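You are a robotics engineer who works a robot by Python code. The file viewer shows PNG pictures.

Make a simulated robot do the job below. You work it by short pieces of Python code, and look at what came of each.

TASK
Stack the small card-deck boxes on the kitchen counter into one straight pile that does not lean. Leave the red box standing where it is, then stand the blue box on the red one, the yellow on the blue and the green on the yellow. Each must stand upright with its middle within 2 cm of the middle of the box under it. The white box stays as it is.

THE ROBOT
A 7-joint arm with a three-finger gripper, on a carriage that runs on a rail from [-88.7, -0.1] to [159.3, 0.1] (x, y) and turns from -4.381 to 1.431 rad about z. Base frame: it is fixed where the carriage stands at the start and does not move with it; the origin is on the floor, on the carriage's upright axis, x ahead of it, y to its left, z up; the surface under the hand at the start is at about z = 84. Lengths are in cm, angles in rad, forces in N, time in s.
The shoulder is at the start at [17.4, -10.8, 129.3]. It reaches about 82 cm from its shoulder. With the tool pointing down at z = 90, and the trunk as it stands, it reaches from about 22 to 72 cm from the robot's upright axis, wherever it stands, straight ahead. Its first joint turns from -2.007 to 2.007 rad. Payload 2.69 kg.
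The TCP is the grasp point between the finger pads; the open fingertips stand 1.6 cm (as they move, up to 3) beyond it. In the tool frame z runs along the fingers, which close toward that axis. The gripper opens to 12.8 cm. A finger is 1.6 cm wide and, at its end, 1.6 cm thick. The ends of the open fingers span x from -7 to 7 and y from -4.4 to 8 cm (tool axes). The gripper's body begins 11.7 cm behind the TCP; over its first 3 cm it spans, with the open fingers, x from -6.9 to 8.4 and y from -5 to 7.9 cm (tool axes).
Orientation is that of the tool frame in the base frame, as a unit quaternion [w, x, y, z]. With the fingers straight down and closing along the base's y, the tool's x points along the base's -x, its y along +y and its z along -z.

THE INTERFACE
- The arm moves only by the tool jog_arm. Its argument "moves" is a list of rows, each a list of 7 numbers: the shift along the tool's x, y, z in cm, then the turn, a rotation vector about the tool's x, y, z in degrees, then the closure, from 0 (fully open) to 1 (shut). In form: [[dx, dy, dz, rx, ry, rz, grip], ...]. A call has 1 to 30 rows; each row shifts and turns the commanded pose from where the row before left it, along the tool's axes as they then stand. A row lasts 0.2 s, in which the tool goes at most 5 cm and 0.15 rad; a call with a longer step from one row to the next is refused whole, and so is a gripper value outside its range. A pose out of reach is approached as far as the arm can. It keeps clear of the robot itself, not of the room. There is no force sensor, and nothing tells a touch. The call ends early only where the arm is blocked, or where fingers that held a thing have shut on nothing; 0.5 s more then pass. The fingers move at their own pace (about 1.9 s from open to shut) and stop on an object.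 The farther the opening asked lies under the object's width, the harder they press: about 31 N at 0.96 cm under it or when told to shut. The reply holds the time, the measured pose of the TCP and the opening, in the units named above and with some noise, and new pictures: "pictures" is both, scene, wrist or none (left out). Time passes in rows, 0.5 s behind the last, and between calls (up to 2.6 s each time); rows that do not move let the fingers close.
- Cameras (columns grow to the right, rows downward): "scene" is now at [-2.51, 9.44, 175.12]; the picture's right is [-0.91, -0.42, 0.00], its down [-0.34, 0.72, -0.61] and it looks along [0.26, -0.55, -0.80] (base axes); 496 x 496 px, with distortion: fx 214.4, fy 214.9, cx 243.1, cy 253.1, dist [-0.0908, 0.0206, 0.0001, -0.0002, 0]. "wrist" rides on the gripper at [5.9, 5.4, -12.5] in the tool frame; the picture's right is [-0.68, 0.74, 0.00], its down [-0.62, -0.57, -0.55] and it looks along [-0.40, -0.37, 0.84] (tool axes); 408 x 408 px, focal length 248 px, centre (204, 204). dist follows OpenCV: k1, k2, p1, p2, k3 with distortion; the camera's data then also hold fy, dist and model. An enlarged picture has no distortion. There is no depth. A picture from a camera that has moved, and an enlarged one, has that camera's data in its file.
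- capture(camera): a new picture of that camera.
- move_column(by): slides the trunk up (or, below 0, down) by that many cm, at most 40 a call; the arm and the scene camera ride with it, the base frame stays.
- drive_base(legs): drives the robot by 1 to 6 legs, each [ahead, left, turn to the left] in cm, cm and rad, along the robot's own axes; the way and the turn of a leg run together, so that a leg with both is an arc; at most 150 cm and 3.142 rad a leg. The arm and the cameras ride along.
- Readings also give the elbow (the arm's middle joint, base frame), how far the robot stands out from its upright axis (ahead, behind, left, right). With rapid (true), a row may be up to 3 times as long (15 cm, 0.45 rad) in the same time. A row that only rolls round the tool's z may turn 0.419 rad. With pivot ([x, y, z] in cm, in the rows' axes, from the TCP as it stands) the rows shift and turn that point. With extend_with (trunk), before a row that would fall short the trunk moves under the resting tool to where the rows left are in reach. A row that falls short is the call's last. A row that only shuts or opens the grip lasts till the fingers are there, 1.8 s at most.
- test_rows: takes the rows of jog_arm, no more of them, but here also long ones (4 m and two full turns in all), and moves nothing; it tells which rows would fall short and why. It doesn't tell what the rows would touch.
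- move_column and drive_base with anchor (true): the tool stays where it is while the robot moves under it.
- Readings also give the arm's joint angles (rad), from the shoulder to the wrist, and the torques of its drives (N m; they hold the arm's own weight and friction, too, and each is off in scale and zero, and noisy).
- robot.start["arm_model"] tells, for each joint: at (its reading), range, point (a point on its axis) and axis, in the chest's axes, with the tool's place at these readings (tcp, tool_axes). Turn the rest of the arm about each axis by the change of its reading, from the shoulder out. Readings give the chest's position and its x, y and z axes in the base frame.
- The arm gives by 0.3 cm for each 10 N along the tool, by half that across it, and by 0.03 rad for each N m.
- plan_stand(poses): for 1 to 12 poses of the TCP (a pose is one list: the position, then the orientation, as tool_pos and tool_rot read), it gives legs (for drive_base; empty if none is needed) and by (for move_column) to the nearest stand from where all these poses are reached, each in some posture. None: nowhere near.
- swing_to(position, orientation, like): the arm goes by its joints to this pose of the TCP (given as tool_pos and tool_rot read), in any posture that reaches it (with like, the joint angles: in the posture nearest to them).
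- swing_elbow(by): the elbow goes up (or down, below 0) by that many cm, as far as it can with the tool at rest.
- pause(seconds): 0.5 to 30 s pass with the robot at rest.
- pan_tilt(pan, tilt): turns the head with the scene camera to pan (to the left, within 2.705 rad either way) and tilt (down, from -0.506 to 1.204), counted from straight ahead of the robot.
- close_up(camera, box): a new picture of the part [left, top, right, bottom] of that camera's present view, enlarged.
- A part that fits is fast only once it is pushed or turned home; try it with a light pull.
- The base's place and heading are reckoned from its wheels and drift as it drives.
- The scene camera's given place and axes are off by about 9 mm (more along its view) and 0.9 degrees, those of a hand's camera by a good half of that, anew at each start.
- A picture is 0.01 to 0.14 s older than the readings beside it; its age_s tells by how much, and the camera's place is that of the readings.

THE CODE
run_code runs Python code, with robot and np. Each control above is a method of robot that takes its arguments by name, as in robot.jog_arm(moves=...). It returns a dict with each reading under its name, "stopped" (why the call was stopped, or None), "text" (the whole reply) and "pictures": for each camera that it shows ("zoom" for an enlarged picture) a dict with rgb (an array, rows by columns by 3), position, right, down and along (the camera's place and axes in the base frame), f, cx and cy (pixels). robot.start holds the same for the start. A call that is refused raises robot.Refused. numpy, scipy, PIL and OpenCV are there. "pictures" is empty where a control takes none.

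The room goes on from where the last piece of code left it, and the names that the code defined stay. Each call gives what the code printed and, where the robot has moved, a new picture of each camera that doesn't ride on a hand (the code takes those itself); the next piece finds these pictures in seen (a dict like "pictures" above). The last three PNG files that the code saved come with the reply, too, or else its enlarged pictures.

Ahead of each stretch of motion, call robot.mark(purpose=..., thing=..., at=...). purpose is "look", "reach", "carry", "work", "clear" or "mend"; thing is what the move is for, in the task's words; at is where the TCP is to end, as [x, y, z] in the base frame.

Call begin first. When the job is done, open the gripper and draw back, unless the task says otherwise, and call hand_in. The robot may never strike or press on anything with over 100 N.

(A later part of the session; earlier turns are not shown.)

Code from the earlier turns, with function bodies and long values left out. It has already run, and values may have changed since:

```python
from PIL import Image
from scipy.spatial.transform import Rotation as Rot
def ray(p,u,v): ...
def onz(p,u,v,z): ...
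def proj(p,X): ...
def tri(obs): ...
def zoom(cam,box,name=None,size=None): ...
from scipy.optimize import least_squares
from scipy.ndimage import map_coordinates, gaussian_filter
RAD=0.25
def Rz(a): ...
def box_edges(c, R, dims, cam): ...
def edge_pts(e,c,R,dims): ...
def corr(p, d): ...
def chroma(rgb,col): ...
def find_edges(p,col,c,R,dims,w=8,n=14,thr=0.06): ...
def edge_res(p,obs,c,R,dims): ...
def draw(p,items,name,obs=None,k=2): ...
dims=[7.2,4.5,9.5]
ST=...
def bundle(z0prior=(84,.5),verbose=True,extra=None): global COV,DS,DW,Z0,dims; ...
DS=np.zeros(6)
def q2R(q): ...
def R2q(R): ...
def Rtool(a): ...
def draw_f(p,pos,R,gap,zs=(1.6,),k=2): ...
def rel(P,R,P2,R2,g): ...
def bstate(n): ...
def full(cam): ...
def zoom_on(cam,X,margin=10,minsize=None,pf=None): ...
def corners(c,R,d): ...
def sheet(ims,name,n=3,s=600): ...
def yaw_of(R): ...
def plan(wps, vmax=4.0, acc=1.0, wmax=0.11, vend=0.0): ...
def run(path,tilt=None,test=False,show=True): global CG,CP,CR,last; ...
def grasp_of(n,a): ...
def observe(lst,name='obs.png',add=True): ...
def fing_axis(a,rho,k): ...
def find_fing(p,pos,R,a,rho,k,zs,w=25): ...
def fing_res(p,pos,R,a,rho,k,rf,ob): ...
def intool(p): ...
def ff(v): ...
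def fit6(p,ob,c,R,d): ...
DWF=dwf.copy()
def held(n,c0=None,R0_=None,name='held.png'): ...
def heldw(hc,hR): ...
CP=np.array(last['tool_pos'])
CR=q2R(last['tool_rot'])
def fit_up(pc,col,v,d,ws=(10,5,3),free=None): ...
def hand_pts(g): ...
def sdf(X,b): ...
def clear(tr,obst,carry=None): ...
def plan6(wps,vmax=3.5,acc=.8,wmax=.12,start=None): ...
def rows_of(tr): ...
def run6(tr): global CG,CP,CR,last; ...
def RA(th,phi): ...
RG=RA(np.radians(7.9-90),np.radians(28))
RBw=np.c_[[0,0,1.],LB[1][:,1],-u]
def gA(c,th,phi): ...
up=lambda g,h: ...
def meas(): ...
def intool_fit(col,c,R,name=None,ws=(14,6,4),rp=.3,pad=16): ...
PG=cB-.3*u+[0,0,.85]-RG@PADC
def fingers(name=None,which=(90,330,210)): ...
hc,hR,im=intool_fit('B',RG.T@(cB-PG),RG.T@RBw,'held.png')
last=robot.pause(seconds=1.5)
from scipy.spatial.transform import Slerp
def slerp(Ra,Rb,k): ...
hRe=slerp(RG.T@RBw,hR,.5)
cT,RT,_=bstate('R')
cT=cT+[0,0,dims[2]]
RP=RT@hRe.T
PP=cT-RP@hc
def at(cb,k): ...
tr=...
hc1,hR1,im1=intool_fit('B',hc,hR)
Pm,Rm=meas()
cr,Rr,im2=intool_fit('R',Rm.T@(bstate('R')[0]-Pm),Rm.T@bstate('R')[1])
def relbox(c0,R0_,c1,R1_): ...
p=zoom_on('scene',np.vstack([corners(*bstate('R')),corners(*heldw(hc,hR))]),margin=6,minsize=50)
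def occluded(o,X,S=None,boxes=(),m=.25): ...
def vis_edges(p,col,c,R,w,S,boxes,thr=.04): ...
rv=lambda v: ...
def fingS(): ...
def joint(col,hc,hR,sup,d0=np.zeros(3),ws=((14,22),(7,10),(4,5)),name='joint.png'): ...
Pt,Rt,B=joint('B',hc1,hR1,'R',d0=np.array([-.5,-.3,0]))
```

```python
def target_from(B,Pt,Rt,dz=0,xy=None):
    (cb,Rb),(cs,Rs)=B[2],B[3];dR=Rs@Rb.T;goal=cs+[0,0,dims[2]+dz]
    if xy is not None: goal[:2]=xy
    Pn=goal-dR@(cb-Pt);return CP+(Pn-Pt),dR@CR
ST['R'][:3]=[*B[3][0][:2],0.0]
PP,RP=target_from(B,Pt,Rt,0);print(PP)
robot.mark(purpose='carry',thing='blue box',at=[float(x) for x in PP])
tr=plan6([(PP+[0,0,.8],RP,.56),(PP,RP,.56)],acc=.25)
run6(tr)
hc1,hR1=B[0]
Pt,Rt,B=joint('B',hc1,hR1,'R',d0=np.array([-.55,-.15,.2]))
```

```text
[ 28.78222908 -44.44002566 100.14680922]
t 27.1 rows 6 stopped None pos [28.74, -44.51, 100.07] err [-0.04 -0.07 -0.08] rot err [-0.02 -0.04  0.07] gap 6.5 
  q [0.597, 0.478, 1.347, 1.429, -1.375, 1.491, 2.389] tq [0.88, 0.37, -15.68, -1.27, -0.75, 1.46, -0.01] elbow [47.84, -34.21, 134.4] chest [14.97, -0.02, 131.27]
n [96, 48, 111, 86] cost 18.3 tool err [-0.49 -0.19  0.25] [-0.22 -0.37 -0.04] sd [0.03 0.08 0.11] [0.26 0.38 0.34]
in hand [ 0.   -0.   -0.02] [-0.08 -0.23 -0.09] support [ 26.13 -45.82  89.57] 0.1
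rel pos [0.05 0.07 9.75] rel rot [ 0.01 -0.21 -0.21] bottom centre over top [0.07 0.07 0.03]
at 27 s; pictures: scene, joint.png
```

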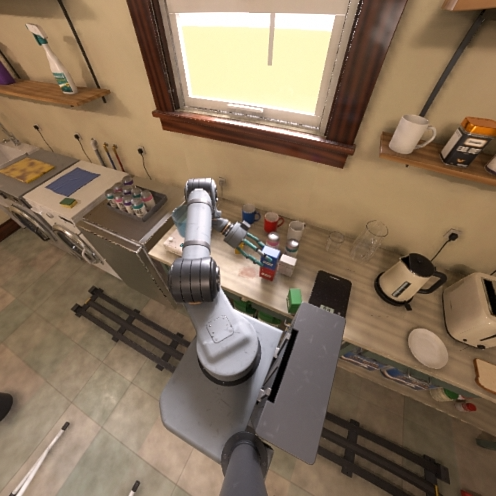

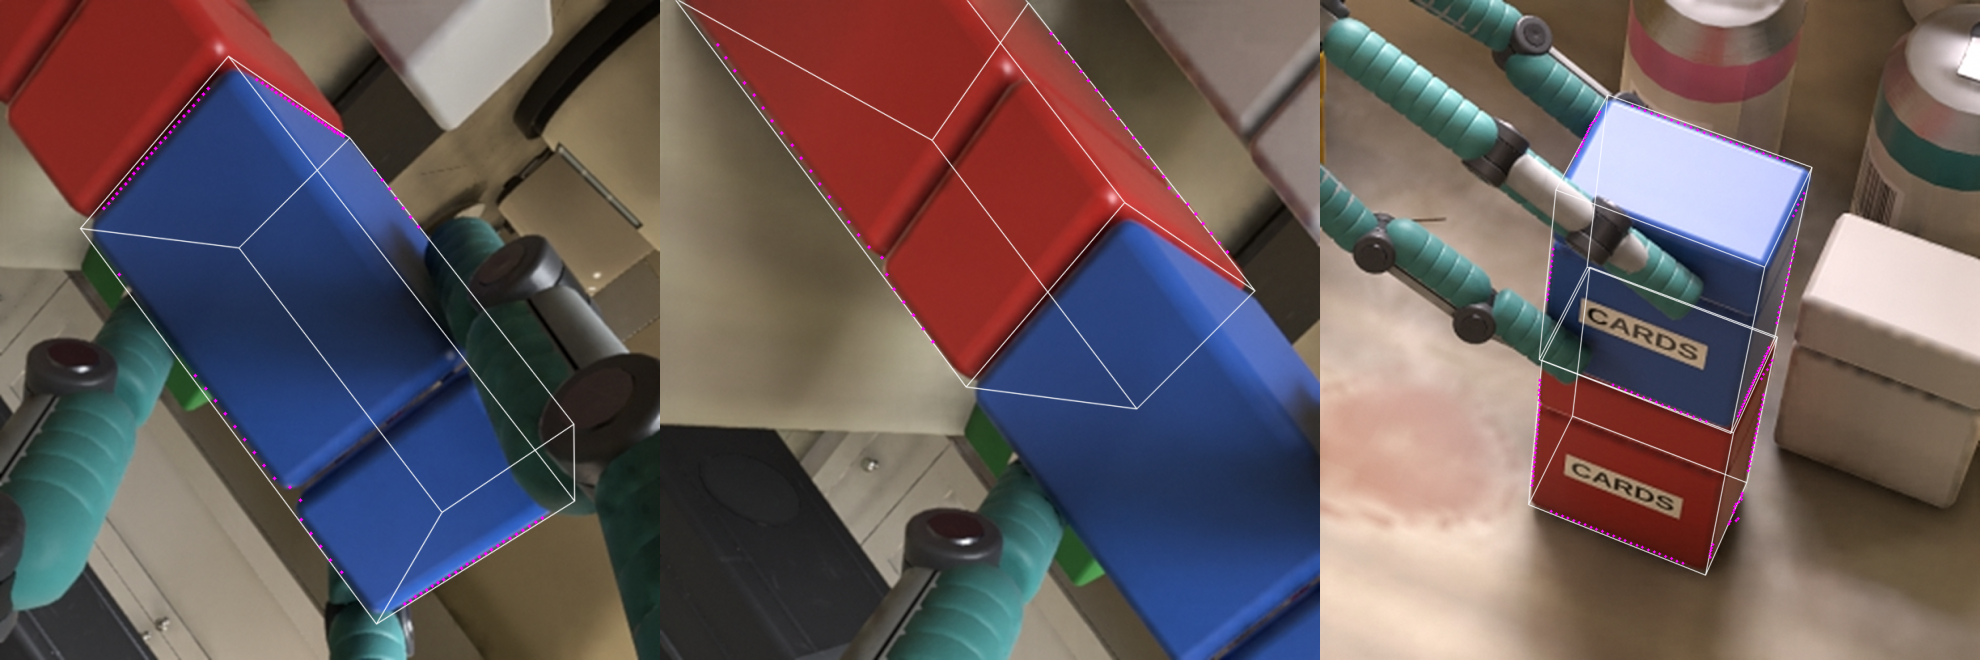

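```python
ST['R'][:3]=[26.1,-45.8,0.];ST['B']=[26.15,-45.73,0.,1]
PADC=np.array([0,1.0,1.9]);ph=np.radians(38)
PY,RY=gA(bstate('Y')[0],ST['Y'][2]-np.pi/2,ph)
preY=PY-RY[:,2]*3.5+[0,0,5]-.35*RY[:,1]
off=CP-Pt
rel_=[(CP,CR,g_) for g_ in(.5,.45)]+[(CP-.15*CR[:,1],CR,.35),(CP-.3*CR[:,1],CR,.25)]
back=CP-.4*CR[:,1]-9*CR[:,2]
tr=plan6([(CP-.4*CR[:,1]-4*CR[:,2],CR,.22),(back,CR,.22),(np.array([43,-48,105.5]),slerp(CR,RY,.5),.22),(preY+[0,.3,1.5],slerp(CR,RY,.95),.22),(preY,RY,.22)],start=rel_[-1],wmax=.135,vmax=3.2,acc=.7)
ob={n:bstate(n) for n in 'RBYG'}
print(len(tr),clear([(p-off,R,g_) for p,R,g_ in tr],ob))
for i,(p,R,g_) in enumerate(tr): print(i,p.round(1),clear([(p-off,R,g_)],ob))
print(clear(plan6([(PY,RY,.24)],start=tr[-1]),ob))
print(robot.test_rows(moves=rows_of(rel_+tr))['text'])
cT=bstate('B')[0]
Yp=gA(cT+[0,0,9.72],-np.pi/2,ph);Gg=gA(bstate('G')[0],ST['G'][2]-1.5*np.pi,ph);Gp=gA(cT+[0,0,19.44],-np.pi/2,ph);Yg=(PY,RY)
print(robot.test_rows(moves=rows_of([(preY,RY,.2),up(Yg,0),up(Yg,20),up(Yp,3),up(Yp,0),up(Yp,9),up(Gg,15),up(Gg,0),up(Gg,15),(Gp[0]+[-12,3,2],slerp(Gg[1],Gp[1],.7),.2),up(Gp,3),up(Gp,0),up(Gp,9)]))['text'])
```

```text
22 {'R': (1.33, 0), 'B': (1.06, 0), 'Y': (2.47, 21)}
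0 [ 29.2 -44.1 100.4] {'R': (1.33, 0), 'B': (1.06, 0)}
1 [ 30.1 -44.1 100.9] {'R': (1.77, 0), 'B': (1.28, 0)}
2 [ 31.7 -44.  101.8] {'R': (3.09, 0), 'B': (1.34, 0)}
3 [ 33.8 -44.  103. ] {'B': (2.13, 0)}
4 [ 36.5 -44.  104.5] {}
5 [ 38.9 -44.5 105. ] {}
6 [ 39.9 -45.  105.2] {}
7 [ 40.6 -45.5 105.3] {}
8 [ 41.2 -46.1 105.4] {}
9 [ 41.7 -46.6 105.4] {}
10 [ 42.2 -47.2 105.5] {}
11 [ 42.7 -47.7 105.5] {}
12 [ 43.3 -48.3 105.5] {}
13 [ 43.9 -48.8 105.3] {}
14 [ 44.5 -49.3 104.8] {}
15 [ 45.  -49.8 104.3] {}
16 [ 45.4 -50.2 103.5] {}
17 [ 45.7 -50.7 102.7] {}
18 [ 45.8 -51.  101.9] {}
19 [ 45.8 -51.3 101.2] {'Y': (3.39, 0)}
20 [ 45.8 -51.4 100.4] {'Y': (2.71, 0)}
21 [ 45.8 -51.5 100. ] {'Y': (2.47, 0)}
{'Y': (0.81, 6), 'counter': (2.28, 6)}
every row is in reach
every row is in reach
at 27 s; pictures: scene
```

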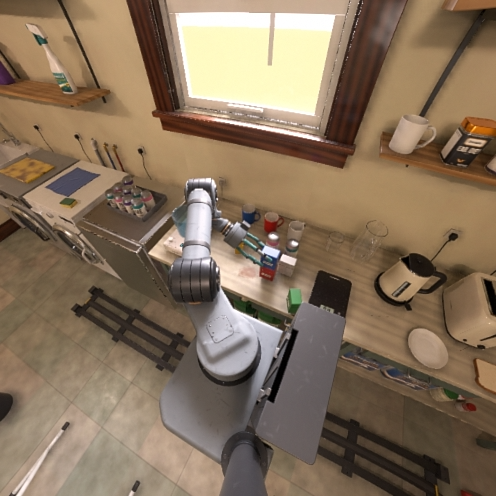

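```python
AM=robot.start['arm_model'];AP=np.array(AM['point']);AA=np.array(AM['axis']);AA/=np.linalg.norm(AA,axis=1)[:,None];Q0=np.array(AM['at']);QR=np.array(AM['range']);CH=np.array([15,0,131.3])
def fk(q):
    R=np.eye(3);t=np.zeros(3);pts=[];ax=[]
    for i in range(7):
        pts.append(R@AP[i]+t+CH);ax.append(R@AA[i]);Ri=rv(AA[i]*(q[i]-Q0[i]));t=t+R@(AP[i]-Ri@AP[i]);R=R@Ri
    return R@np.array(AM['tcp'])+t+CH,R@np.array(AM['tool_axes']).T,np.array(pts),np.array(ax)
def track(q,tr,every=3):
    q=np.array(q,float)
    for k,(P,R,g) in enumerate(tr):
        q_=q.copy()
        for it in range(60):
            p,r,pts,ax=fk(q);e=np.r_[(P-p)/30,Rot.from_matrix(R@r.T).as_rotvec()];J=np.vstack([np.cross(ax,p-pts).T/30,ax.T])
            if np.linalg.norm(e)<1e-4:break
            dq=J.T@np.linalg.solve(J@J.T+1e-4*np.eye(6),e);q=np.clip(q+dq*min(1,.05/abs(dq).max()),QR[:,0],QR[:,1])
        if k%every==0 or k==len(tr)-1: print(k,q.round(2),'step',abs(q-q_).max().round(2),'err',np.linalg.norm(e).round(3),'elbow',pts[3].round(0),'wrist',pts[5].round(0))
    return q
print(fk(last['joint angles'])[0],last['tool_pos'])
def whole(Yg,Yp,Gg,Gp):
    q=last['joint angles'];s=(back,CR,.2)
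    for nm,w in [('toY',[up(Yg,8),up(Yg,0)]),('Y->pile',[up(Yg,10),up(Yp,3),up(Yp,0)]),('toG',[up(Yp,9),up(Gg,15),up(Gg,0)]),('G->pile',[up(Gg,15),(Gp[0]+[-12,3,2],slerp(Gg[1],Gp[1],.7),.2),up(Gp,3),up(Gp,0),up(Gp,9)])]:
        print(nm);t=plan6(w,start=s);q=track(q,t,4);s=t[-1]
whole(Yg,Yp,Gg,Gp)
```

```text
[ 28.77876684 -44.47799149 100.03765504] [28.74, -44.51, 100.07]
toY
0 [ 0.58  0.34  1.29  1.26 -1.31  1.74  2.16] step 0.25 err 0.0 elbow [ 51. -31. 136.] wrist [ 61. -44. 119.]
4 [ 0.54  0.47  1.13  1.33 -1.1   1.49  2.34] step 0.1 err 0.0 elbow [ 49. -31. 140.] wrist [ 58. -46. 124.]
8 [ 0.45  0.72  0.94  1.5  -0.81  1.03  2.57] step 0.13 err 0.0 elbow [ 45. -30. 145.] wrist [ 52. -46. 130.]
12 [ 0.35  0.98  0.82  1.72 -0.43  0.47  2.69] step 0.15 err 0.0 elbow [ 41. -28. 148.] wrist [ 45. -44. 131.]
16 [-0.18  1.68  1.01  1.5   0.88  0.27  1.65] step 0.28 err 0.0 elbow [ 38. -23. 144.] wrist [ 39. -40. 127.]
20 [-0.52  2.02  1.43  1.02  1.23  0.31  1.42] step 0.07 err 0.0 elbow [ 37. -21. 132.] wrist [ 38. -38. 116.]
22 [-0.52  2.01  1.49  0.97  1.24  0.31  1.4 ] step 0.02 err 0.0 elbow [ 37. -21. 130.] wrist [ 38. -38. 114.]
Y->pile
0 [-0.52  2.01  1.47  0.98  1.24  0.31  1.41] step 0.02 err 0.0 elbow [ 37. -21. 131.] wrist [ 38. -38. 115.]
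4 [-0.48  1.98  1.18  1.25  1.14  0.33  1.5 ] step 0.11 err 0.0 elbow [ 37. -21. 139.] wrist [ 38. -38. 124.]
8 [-0.32  2.12  0.98  1.31  0.69  0.9   1.11] step 0.17 err 0.0 elbow [ 30. -20. 144.] wrist [ 25. -40. 132.]
12 [0.08 2.02 1.   1.09 0.18 1.59 0.55] step 0.17 err 0.0 elbow [ 24. -24. 144.] wrist [ 13. -43. 135.]
16 [ 0.31  1.88  1.06  1.01 -0.04  1.82  0.23] step 0.03 err 0.0 elbow [ 21. -27. 142.] wrist [  8. -45. 134.]
17 [ 0.31  1.88  1.07  1.01 -0.04  1.81  0.23] step 0.01 err 0.0 elbow [ 20. -27. 142.] wrist [  8. -45. 134.]
toG
0 [ 0.31  1.88  1.06  1.01 -0.04  1.82  0.23] step 0.01 err 0.0 elbow [ 21. -27. 142.] wrist [  8. -45. 134.]
4 [ 0.36  1.85  0.88  1.02 -0.13  2.01  0.23] step 0.05 err 0.0 elbow [ 21. -25. 147.] wrist [  7. -44. 143.]
8 [0.07 2.33 0.82 1.31 0.19 1.57 0.52] step 0.12 err 0.0 elbow [ 19. -17. 148.] wrist [  3. -31. 139.]
12 [0.33 2.36 0.68 1.87 0.6  1.06 0.48] step 0.12 err 0.0 elbow [ 17. -14. 151.] wrist [  3. -21. 134.]
16 [0.42 2.36 1.02 1.92 1.04 0.82 0.09] step 0.11 err 0.0 elbow [ 11. -16. 143.] wrist [  3. -19. 121.]
20 [ 0.43  2.35  1.25  1.79  1.16  0.79 -0.03] step 0.02 err 0.0 elbow [  9. -16. 137.] wrist [  3. -19. 114.]
G->pile
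0 [ 0.43  2.36  1.23  1.8   1.15  0.79 -0.03] step 0.02 err 0.0 elbow [  9. -16. 138.] wrist [  3. -19. 115.]
4 [0.45 2.34 0.91 1.98 0.97 0.84 0.17] step 0.11 err 0.0 elbow [ 12. -15. 146.] wrist [  3. -19. 125.]
8 [0.6  2.15 0.58 1.86 0.41 1.23 0.46] step 0.16 err 0.0 elbow [ 17. -16. 153.] wrist [  0. -23. 138.]
12 [ 0.81  1.76  0.61  1.46 -0.01  1.79  0.28] step 0.13 err 0.0 elbow [ 15. -22. 153.] wrist [ -3. -34. 145.]
16 [ 0.76  1.49  0.62  1.36 -0.11  1.94  0.2 ] step 0.04 err 0.0 elbow [ 20. -26. 153.] wrist [  6. -44. 146.]
20 [ 0.8   1.4   0.55  1.31 -0.18  2.08  0.19] step 0.08 err 0.0 elbow [ 21. -26. 154.] wrist [  8. -45. 151.]
22 [ 0.83  1.36  0.52  1.29 -0.22  2.16  0.18] step 0.02 err 0.0 elbow [ 21. -26. 154.] wrist [  8. -45. 153.]
at 27 s; pictures: none, as the robot has not moved
```

```python
rel_=[(CP,CR,g_) for g_ in(.5,.45,.28)]
t1=plan6([(CP-.4*CR[:,1]-4*CR[:,2],CR,.22),(back,CR,.22)],start=rel_[-1],acc=.9)
robot.mark(purpose='clear',thing='blue box',at=[float(x) for x in back])
run6(rel_+t1)
if not last['stopped']:
    tr=plan6([(np.array([43,-48,105.5]),slerp(CR,RY,.5),.22),(preY+[0,.3,1.5],slerp(CR,RY,.95),.22),(preY,RY,.22)],wmax=.13,vmax=3.2,acc=.9)
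    print(clear(tr,ob))
    robot.mark(purpose='reach',thing='yellow box',at=[float(x) for x in PY])
    run6(tr)
    Pm,Rm=meas();cY,RYw,_=bstate('Y')
    c,R,_=intool_fit('Y',Rm.T@(cY-Pm),Rm.T@RYw,'held.png',ws=(20,8,4))
    print((Pm+Rm@c).round(2),(CP+CR@c).round(2),np.degrees(Rot.from_matrix(CR@R@RYw.T).as_rotvec()))
Image.fromarray(full('wrist')['rgb']).resize((816,816),Image.LANCZOS).save('w.png')
p=zoom('scene',[215,205,305,295]);draw(corr(p,DS),[bstate(n) for n in 'RBY'],'s.png');
```

```text
t 30.0 rows 10 stopped None pos [36.77, -44.16, 104.56] err [ 0.13 -0.13  0.03] rot err [ 0.   -0.14  0.32] gap 9.92 
  q [0.578, 0.344, 1.3, 1.253, -1.316, 1.749, 2.154] tq [1.15, 0.8, -16.0, -2.07, -0.99, 1.02, 0.0] elbow [51.42, -31.34, 135.43] chest [14.96, -0.02, 131.27]
{'Y': (2.69, 18)}
t 34.8 rows 19 stopped None pos [45.77, -51.5, 99.86] err [-0.08 -0.03 -0.18] rot err [-0.02 -0.16  0.15] gap 9.92 
  q [-0.682, 2.166, 1.253, 1.154, 1.077, 0.326, 1.576] tq [0.27, 1.23, -19.24, -4.31, 0.34, 0.07, 0.01] elbow [35.77, -18.57, 136.78] chest [14.95, 0.01, 131.23]
Y in tool [-4.3   1.22  9.92] change [-0.59 -0.08 -0.23] [-0.3  -0.48 -0.22] 125 0.003
[ 46.06 -54.47  89.4 ] [ 46.1  -54.44  89.57] [ 0.26142868  0.71587102 -0.15783216]
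at 35 s; pictures: scene, held.png, w.png, s.png
```

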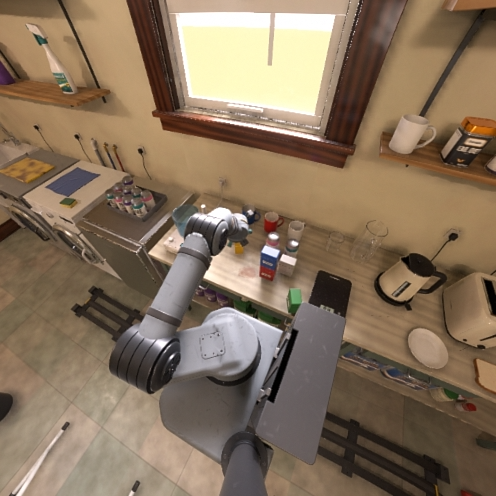

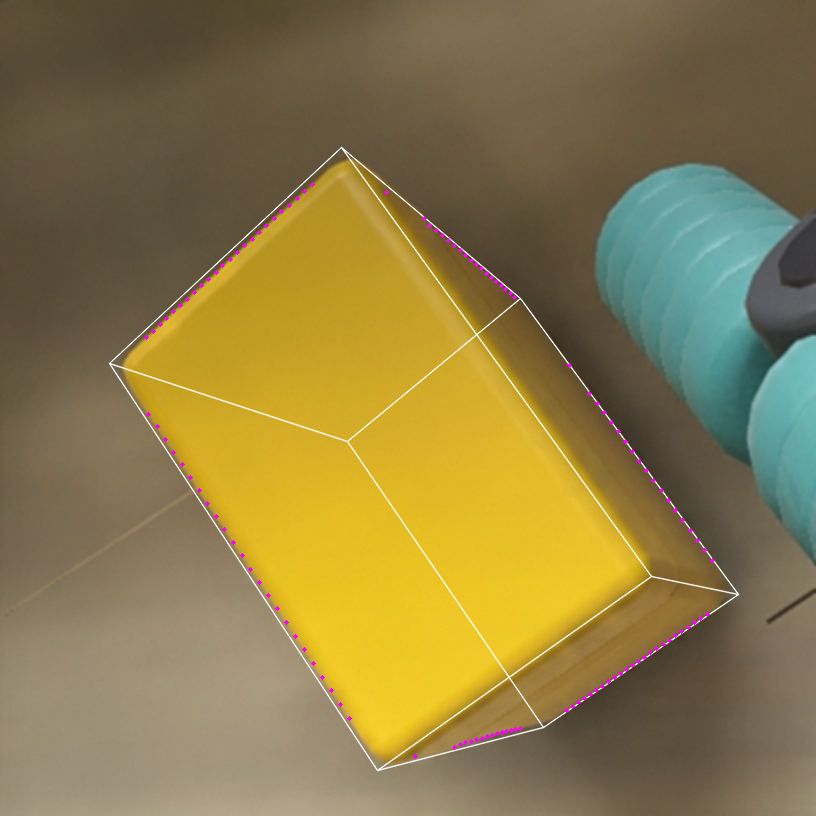

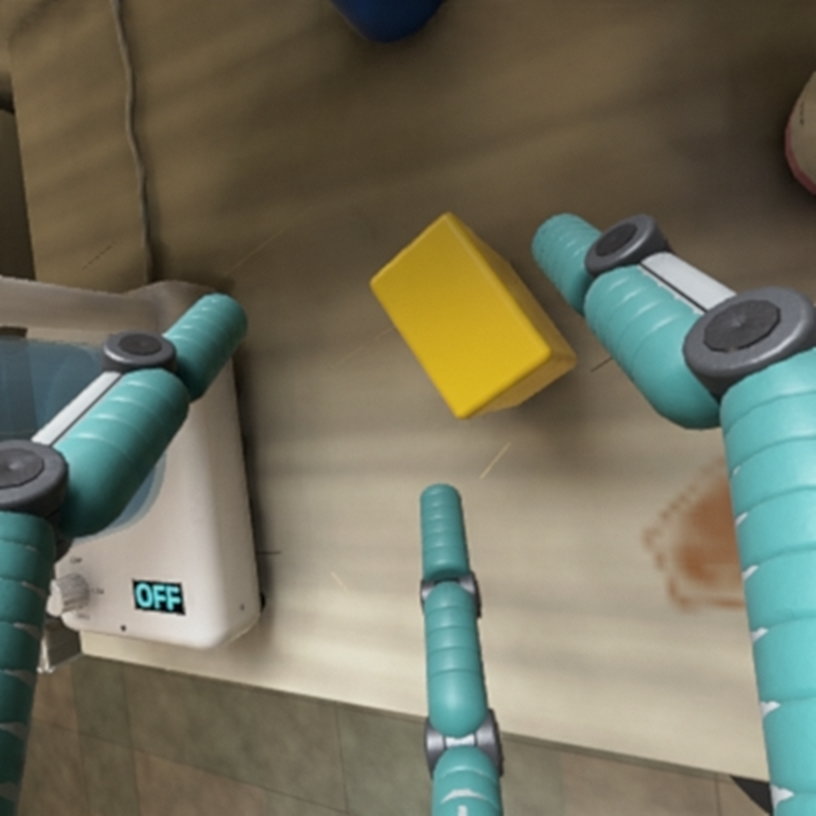

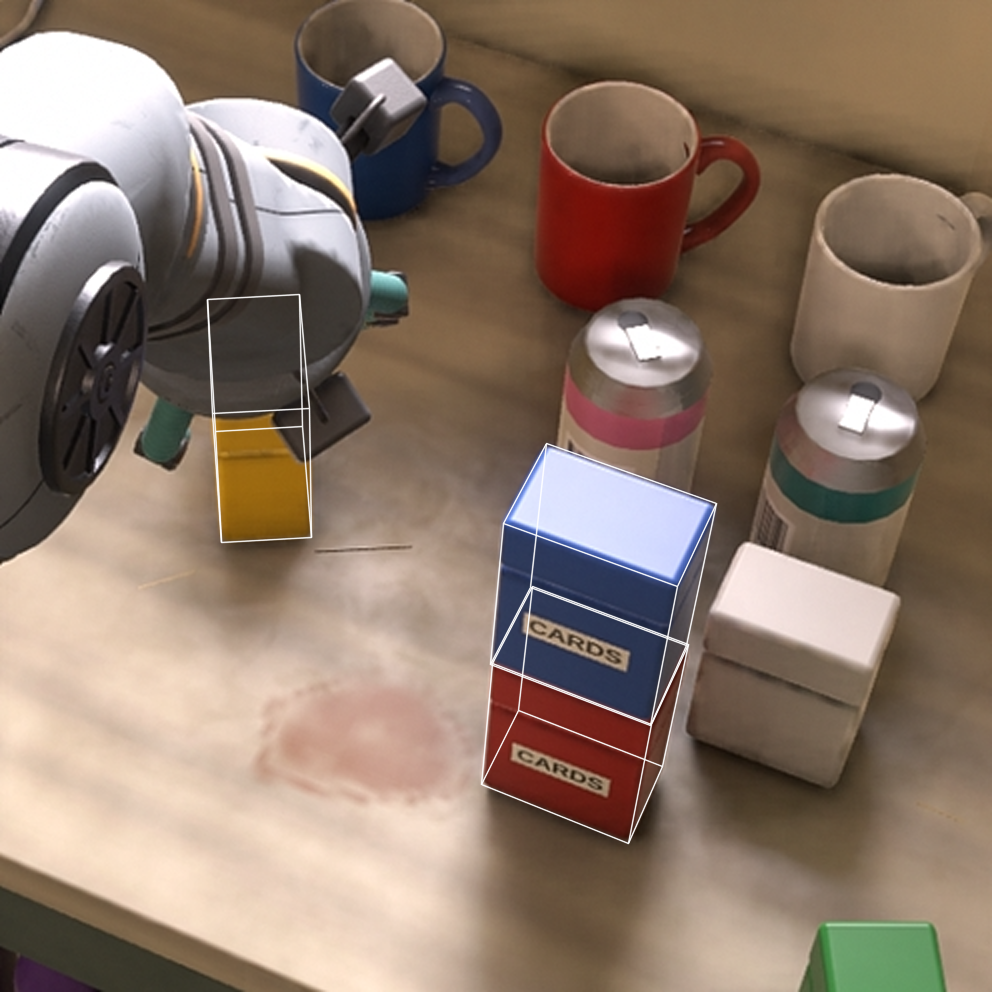

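```python
_hp=hand_pts
def hand_pts(g): return np.vstack([_hp(g),[[-6.3,3.6,-15.5,2.8]]])
observe([('scene','B')],add=False)
cYc=CP+CR@c;RY=RA(ST['Y'][2]-np.pi/2-np.radians(.15),ph)
PY=cYc+[0,0,1.2]-RY@PADC
tr=plan6([(PY+[0,0,1.5]-.8*RY[:,2]-.25*RY[:,1],RY,.23),(PY,RY,.3)],acc=.6)+[(PY,RY,g_) for g_ in(.42,.47,.51,.57,.57)]
print(clear(tr[:-5],{'R':bstate('R'),'B':bstate('B'),'Y':(cYc,RYw,dims)}))
robot.mark(purpose='reach',thing='yellow box',at=[float(x) for x in PY])
run6(tr)
hc,hR,im=intool_fit('Y',RY.T@(cYc-PY),RY.T@RYw,'held.png')
def contacts(hc,hR):
    r=last['finger_gap']/2+.8
    for a_ in (90,330,210): print(a_,(hR.T@(np.array([r*np.cos(np.radians(a_)),r*np.sin(np.radians(a_)),2.1])-hc)).round(2))
contacts(hc,hR)
fingers('f.png');
```

```text
scene B [ 26.16 -45.51  99.65] -0.2 d [0.01 0.22 0.35] 80 0.015
{'Y': (0.61, 7), 'counter': (2.38, 7), 'B': (3.92, 7)}
t 38.7 rows 13 stopped None pos [46.4, -52.91, 92.16] err [-0.01  0.03 -0.11] rot err [-0.07 -0.18  0.02] gap 6.55 
  q [-0.597, 2.084, 1.511, 0.913, 1.148, 0.319, 1.506] tq [0.31, 0.56, -18.89, -4.09, 0.22, 0.25, -0.09] elbow [36.37, -20.09, 129.13] chest [14.96, -0.02, 131.23]
Y in tool [-0.72  1.04  2.86] change [0.02 0.04 0.02] [-0.15 -0.42  0.28] 75 0.003
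90 [ 0.1  -3.04  1.05]
330 [2.84 3.08 3.24]
210 [-2.69  3.06 -1.15]
at 39 s; pictures: scene, obs.png, held.png, f.png
```

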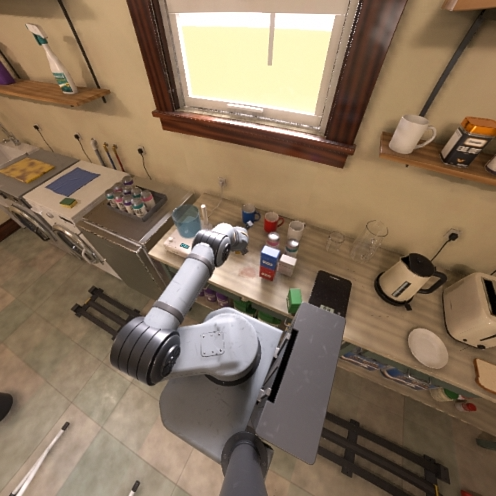

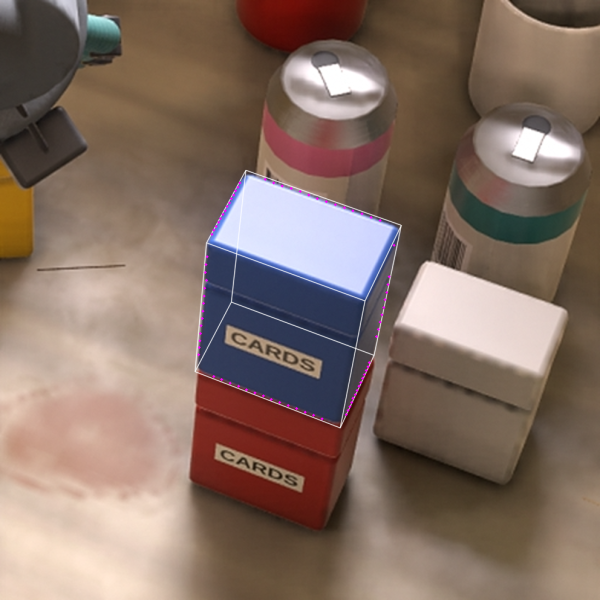

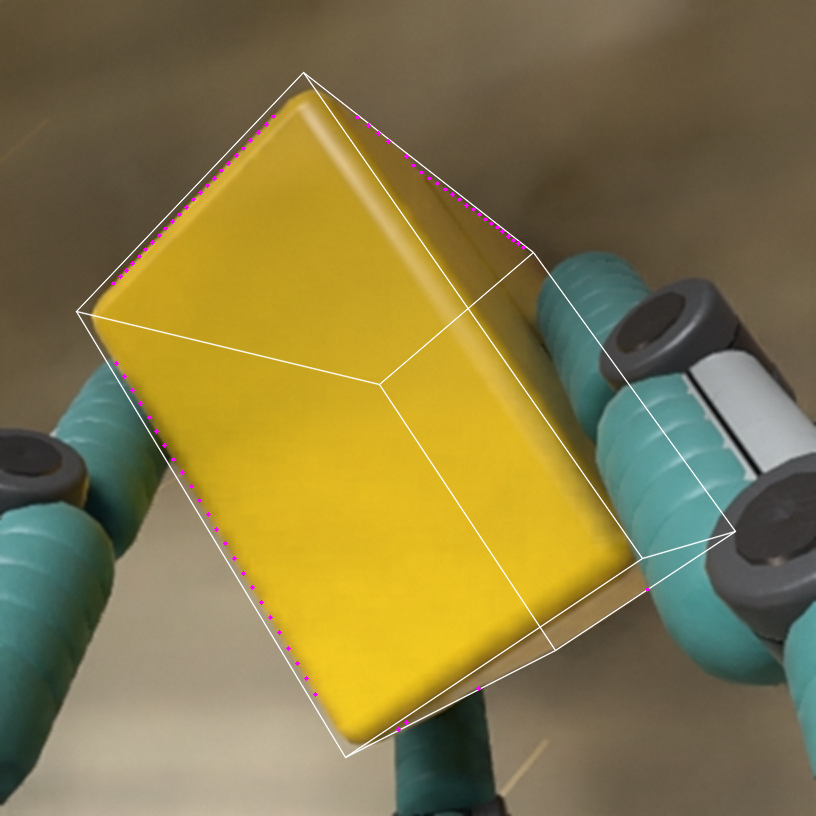

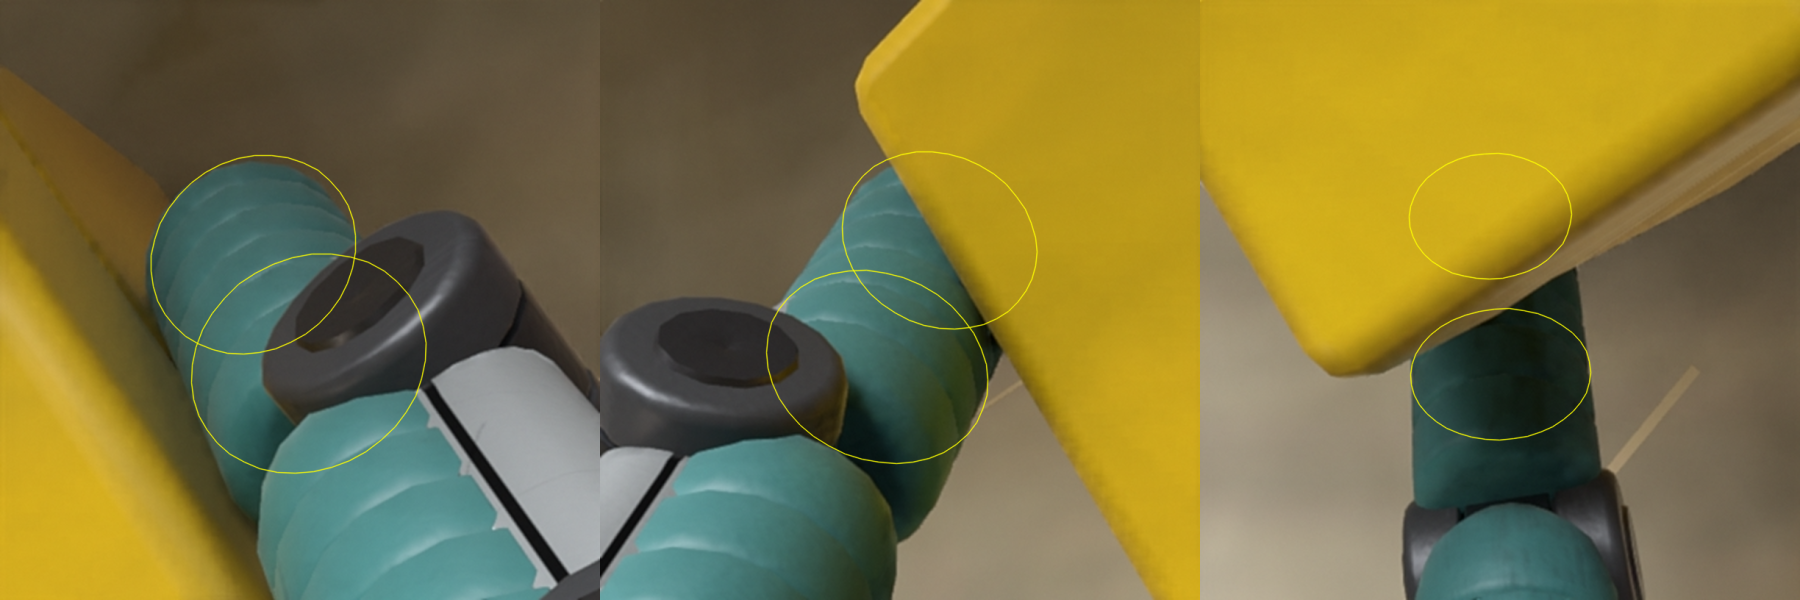

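```python
ST['B'][:3]=[26.19,-45.76,0.]
cT,RT,_=bstate('B');cT=cT+[0,0,dims[2]];hRe=slerp(RY.T@RYw,hR,.5);RP=RT@hRe.T;PP=cT-RP@hc
def at(cb,k,Ra,g=.57): R=slerp(Ra,RP,k);return (np.array(cb)-R@hc,R,g)
s0=(PY+[0,0,1],RY,.57)
tr=plan6([at([45.3,-53.9,98.5],.05,RY),at([41,-51.7,108.5],.35,RY),at([34,-48.7,112.3],.72,RY),at(cT+[1.5,-.5,3.1],.98,RY),at(cT+[0,0,2],1,RY)],vmax=3,acc=.6,wmax=.1,start=s0)
ob={n:bstate(n) for n in 'RBG'};cl=clear(tr,ob,(hc,hRe));print(len(tr),cl)
tt=robot.test_rows(moves=rows_of([s0]+tr))['text'];print(tt)
assert 'every' in tt and cl.get('B',(4,))[0]>2.5
robot.mark(purpose='carry',thing='yellow box',at=[float(x) for x in PP])
run6([(PY+[0,0,.4],RY,.57),s0])
hc1,hR1,im1=intool_fit('Y',hc,hR)
if not last['stopped'] and np.linalg.norm(hc1-hc)<.08 and last['finger_gap']>6.45:
    run6(tr)
    hc1,hR1,im1=intool_fit('Y',hc,hR)
    Pt,Rt,B=joint('Y',hc1,hR1,'B')
Image.fromarray(full('wrist')['rgb']).resize((816,816),Image.LANCZOS).save('w.png')
```

```text
19 {'box-counter': (1.35, 0), 'B': (3.68, 2), 'box-B': (2.0, 18)}
every row is in reach
t 39.6 rows 2 stopped None pos [46.45, -52.95, 93.14] err [ 0.04 -0.01 -0.13] rot err [-0.07 -0.18  0.02] gap 6.55 
  q [-0.602, 2.087, 1.478, 0.946, 1.141, 0.318, 1.515] tq [0.94, 0.34, -19.76, -4.22, 0.27, 0.12, -0.03] elbow [36.28, -20.19, 130.27] chest [14.97, -0.05, 131.23]
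Y in tool [-0.71  1.05  2.79] change [ 0.01  0.02 -0.07] [0.2  0.32 0.19] 80 0.005
t 43.8 rows 19 stopped None pos [25.05, -44.73, 113.59] err [ 0.07 -0.01 -0.13] rot err [ 0.14  0.04 -0.33] gap 6.55 
  q [0.353, 1.838, 1.009, 1.059, -0.045, 1.827, 0.227] tq [0.2, 1.07, -17.64, -3.39, 1.07, 1.37, -0.02] elbow [20.27, -26.88, 143.68] chest [14.97, -0.02, 131.25]
Y in tool [-0.71  1.03  2.98] change [ 0.01 -0.    0.11] [-0.25 -1.11 -0.78] 52 0.006
n [61, 24, 49, 101] cost 12.7 tool err [ 0.33 -0.32 -0.01] [ 0.36  0.25 -1.11] sd [0.05 0.21 0.24] [0.81 0.23 0.58]
in hand [-0.01  0.   -0.06] [-0.05  0.5   0.77] support [ 26.19 -45.74  99.32] -0.23
rel pos [ 0.38 -0.36 11.5 ] rel rot [ 0.29  1.12 -1.54] bottom centre over top [ 0.29 -0.33  1.79]
at 44 s; pictures: scene, joint.png, w.png
```

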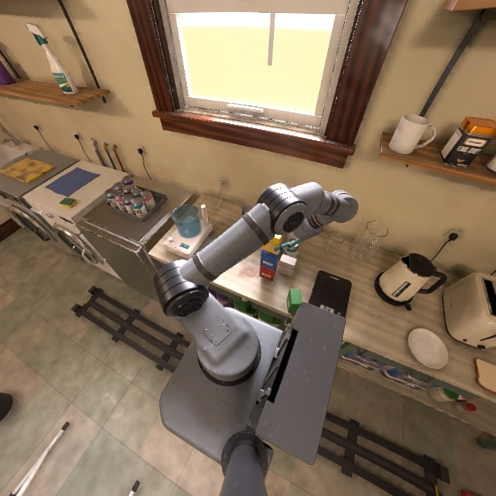

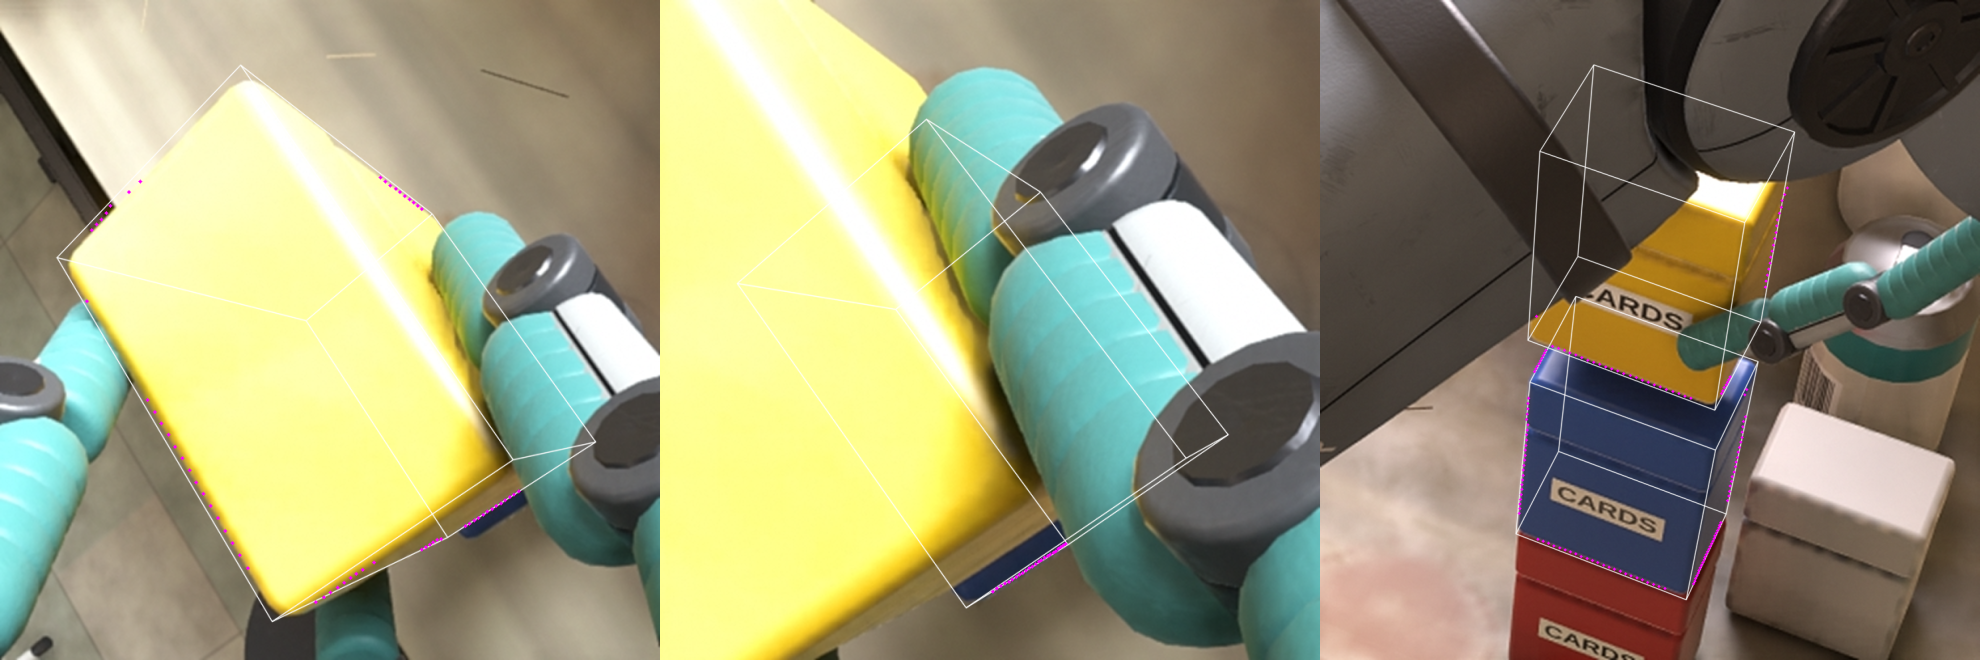

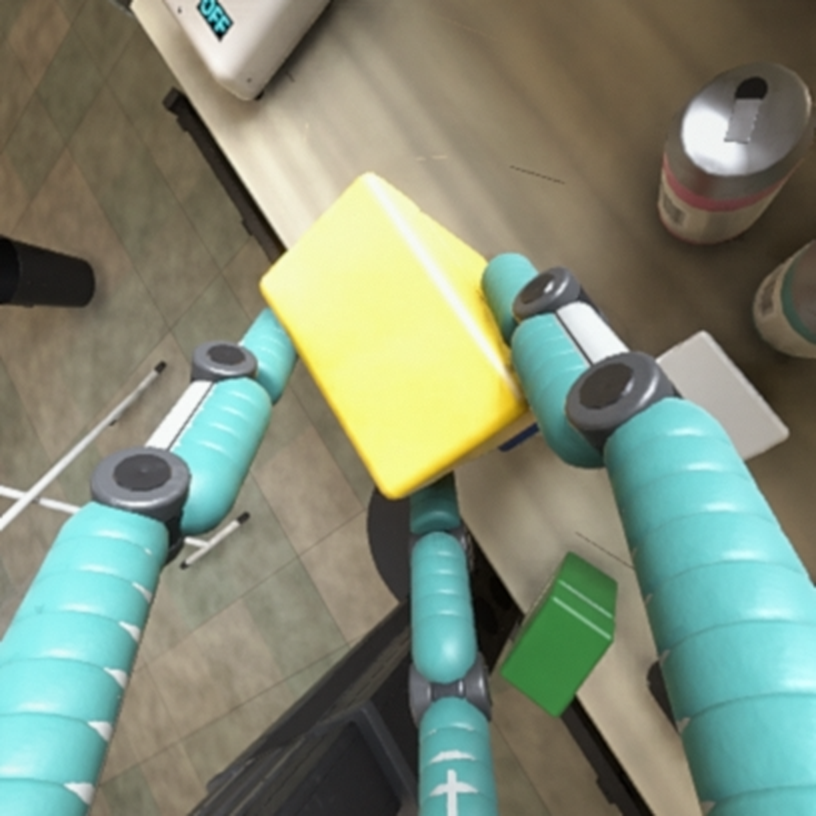

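```python
def find_edges2(p,c,R,w,S,boxes,n=40,thr=14):
    # colour-gradient edges close to the model's outline
    im=gaussian_filter(p['rgb'].astype(float),(.7,.7,0));res=[];cc=proj(p,c)[0];N=im.shape[0]
    for e in box_edges(c,R,dims,p['position']):
        A,B=edge_pts(e,c,R,dims);a,b=proj(p,[A,B]);t=(b-a)/np.linalg.norm(b-a);nn=np.array([-t[1],t[0]])
        if nn@(a-cc)<0: nn=-nn
        for s in np.linspace(.015,.985,int(np.clip(np.linalg.norm(b-a)/3,5,n))):
            X=A+(B-A)*s;x=proj(p,X)[0]+nn*RAD*p['f']/((X-p['position'])@p['along'])
            ss=np.arange(-w-3,w+3.01,.25);P=x+ss[:,None]*nn
            if P.min()<1 or P.max()>N-2: continue
            o,d=ray(p,*x)
            if occluded(o,o+d*np.linalg.norm(X-o),S,boxes,m=.1): continue
            V=np.array([map_coordinates(im[...,j],[P[:,1]-.5,P[:,0]-.5],order=1) for j in range(3)]).T
            g=np.linalg.norm(V[:-12]-V[12:],axis=1);i=np.argmax(g)
            if g[i]<thr or i<3 or i>len(g)-4: continue
            i+=6;lo,hi=max(i-10,0),min(i+10,len(ss)-1);dv=V[hi]-V[lo];fr=np.clip((V[lo:hi+1]-V[lo])@dv/(dv@dv),0,1)
            res.append((e,x+(ss[lo]+np.trapezoid(1-fr,ss[lo:hi+1]))*nn))
    return res
def joint2(col,hc,hR,sup,P_,R_,others=(),name='joint.png'):
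    Pm,Rm=meas();cs0,Rs0,_=bstate(sup);S=fingS();Sf=S[:54];pf=intool(full('wrist'))
    wz=lambda c,R:corr(intool(zoom_on('wrist',corners(c,R,dims),pf=pf,margin=12)),DWF)
    loc=lambda n,P,R:(R.T@(bstate(n)[0]-P),R.T@bstate(n)[1])
    ps=corr(zoom_on('scene',np.vstack([corners(cs0,Rs0,dims),corners(*heldw(hc,hR))]),margin=6,minsize=50),DS)
    pics=[wz(hc,hR),wz(*loc(sup,P_,R_)),ps,ps]+[wz(*loc(n,P_,R_)) for n in others]
    def un(v):
        P,R=Pm+v[:3],rv(v[3:6])@Rm;h,HR=hc+v[6:9],rv(v[9:12])@hR;cs,Rs=cs0+v[12:15],Rz(v[15])@Rs0
        return P,R,[(h,HR),(R.T@(cs-P),R.T@Rs),(P+R@h,R@HR),(cs,Rs)]+[loc(n,P,R) for n in others]
    v=np.zeros(16);v[:3]=P_-Pm;v[3:6]=Rot.from_matrix(R_@Rm.T).as_rotvec()
    for w in (8,5,3):
        P,R,B=un(v);Sw=np.c_[P+S[:,:3]@R.T,S[:,3]]
        obs=[find_edges2(pics[0],*B[0],min(w,4),Sf,[],n=20),find_edges2(pics[1],*B[1],w,Sf,[(*B[0],dims-.15)],n=70),vis_edges(ps,col,*B[2],w,Sw,[]),vis_edges(ps,sup,*B[3],min(w,4),Sw,[(*B[2],dims)])]+[vis_edges(p,n,*b,w*2,Sf,[(*B[0],dims)]) for p,n,b in zip(pics[4:],others,B[4:])]
        def f(v):
            r=[]
            for p,ob,bx,sg in zip(pics,obs,un(v)[2],(.03,.025,.035,.035,.15,.15)):
                e=edge_res(p,ob,*bx,dims)/sg;r.append(np.sign(e)*np.sqrt(np.log1p(e**2))*.5)
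            return np.concatenate(r+[v[:3]/.5,v[3:6]/.012,v[6:9]/.05,v[9:12]/.006,v[12:14]/.15,[v[14]/.08,v[15]/.01]])
        s=least_squares(f,v,x_scale='jac',max_nfev=25);v=s.x
    sd=np.sqrt(np.diag(np.linalg.inv(s.jac.T@s.jac)));P,R,B=un(v)
    print('n',[len(o) for o in obs],'cost',round(s.cost,1),'tool err',v[:3].round(2),np.degrees(v[3:6]).round(2),'sd',sd[:3].round(2),np.degrees(sd[3:6]).round(2));print('in hand',v[6:9].round(2),np.degrees(v[9:12]).round(2),'support',B[3][0].round(2),np.degrees(v[15]+ST[sup][2]).round(2))
    relbox(*B[3],*B[2])
    sheet([draw(pics[0],[(*B[0],dims)],None,obs[0]),draw(pics[1],[(*B[1],dims)],None,obs[1]),draw(ps,[(*B[2],dims),(*B[3],dims)],None,obs[2]+obs[3])]+[draw(p,[(*b,dims)],None,o) for p,b,o in zip(pics[4:],B[4:],obs[4:])],name,s=800 if others else 660,n=2 if others else 3)
    return P,R,B
hcY=hc+[0,0,-.02];hRY=hRe
Pt,Rt,B=joint2('Y',hcY,hRY,'B',Pt,meas()[1],others=('G',))
print('expected gap from kinematics',CP[2]-PY[2]-2*dims[2])
```

```text
n [85, 25, 49, 99, 90] cost 13.3 tool err [ 0.33 -0.31 -0.1 ] [ 0.12  0.15 -0.55] sd [0.04 0.1  0.09] [0.37 0.18 0.3 ]
in hand [ 0.    0.02 -0.02] [-0.08 -0.08  0.19] support [ 26.19 -45.75  99.31] -0.23
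rel pos [ 0.34 -0.36 11.51] rel rot [ 0.31  0.27 -0.85] bottom centre over top [ 0.32 -0.33  1.79]
expected gap from kinematics 2.0060421121629552
at 44 s; pictures: joint.png
```

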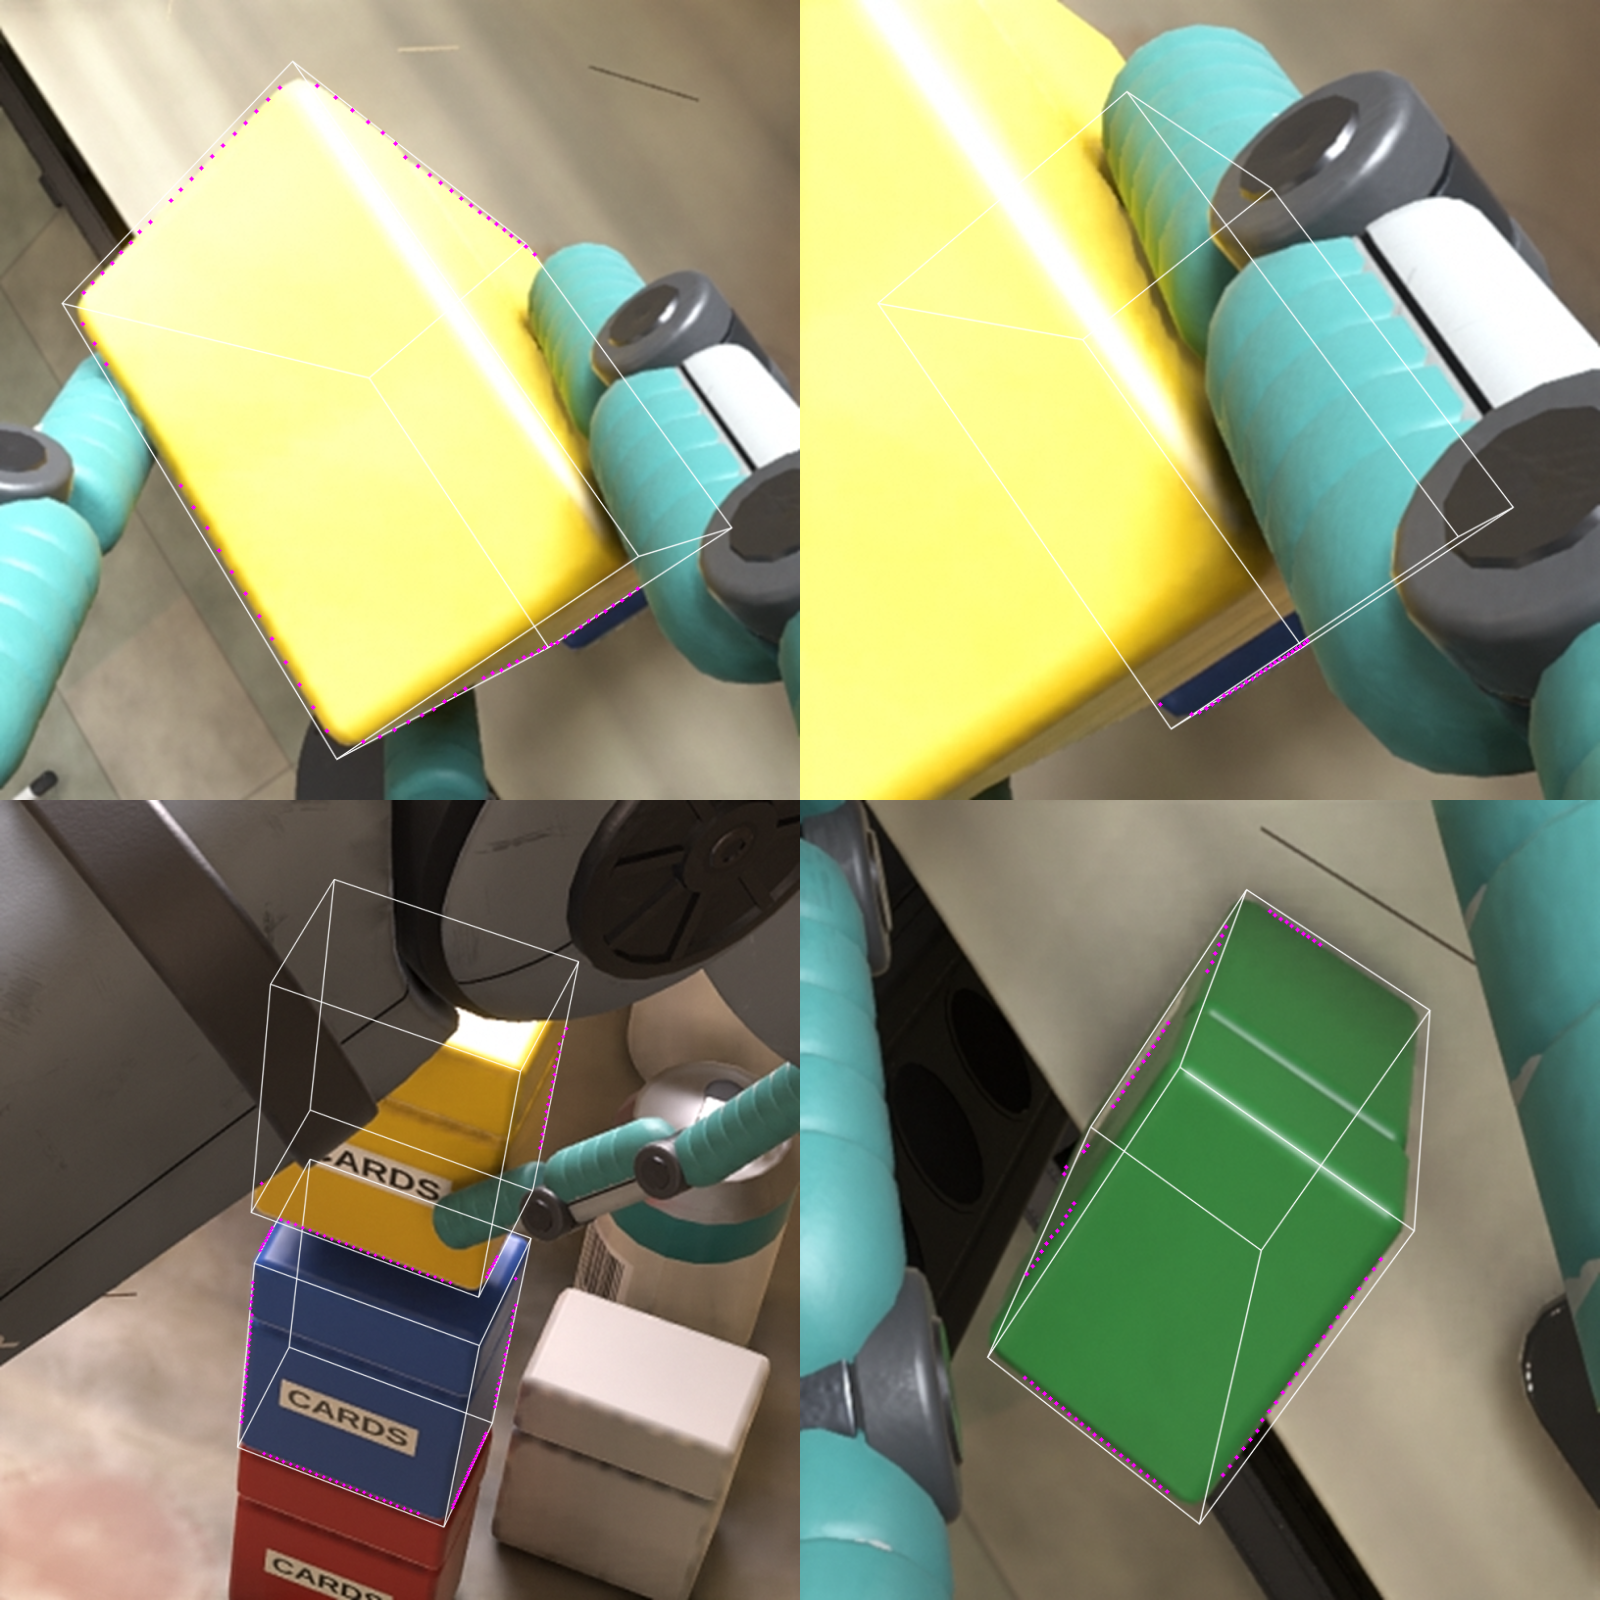

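```python
PP,RP=target_from(B,Pt,Rt,-.03,xy=[26.15,-45.77]);print(PP)
eP,eR=Pt-CP,Rt@CR.T
robot.mark(purpose='carry',thing='yellow box',at=[float(x) for x in PP])
run6(plan6([(PP+[0,0,.8],RP,.57),(PP,RP,.57)],acc=.25))
Pt,Rt,B=joint2('Y',hcY,hRY,'B',CP+eP,eR@CR,others=('G',))
```

```text
[ 24.56630521 -44.38942128 111.88784948]
t 45.2 rows 6 stopped None pos [24.49, -44.44, 111.81] err [-0.08 -0.05 -0.08] rot err [0.04 0.31 0.01] gap 6.55 
  q [0.358, 1.843, 1.045, 1.063, -0.037, 1.794, 0.197] tq [1.04, 0.24, -16.68, -3.55, 0.89, 1.17, -0.12] elbow [19.88, -26.88, 142.83] chest [14.95, -0.02, 131.25]
n [83, 7, 51, 88, 108] cost 11.7 tool err [ 0.32 -0.09  0.11] [-0.16 -0.33 -0.17] sd [0.05 0.16 0.15] [0.45 0.24 0.3 ]
in hand [ 0.    0.01 -0.01] [-0.06 -0.07  0.21] support [ 26.16 -45.72  99.29] -0.3
rel pos [-0.14  0.13  9.98] rel rot [-0.36 -0.22  0.79] bottom centre over top [-0.12  0.1   0.26]
at 45 s; pictures: scene, joint.png
```

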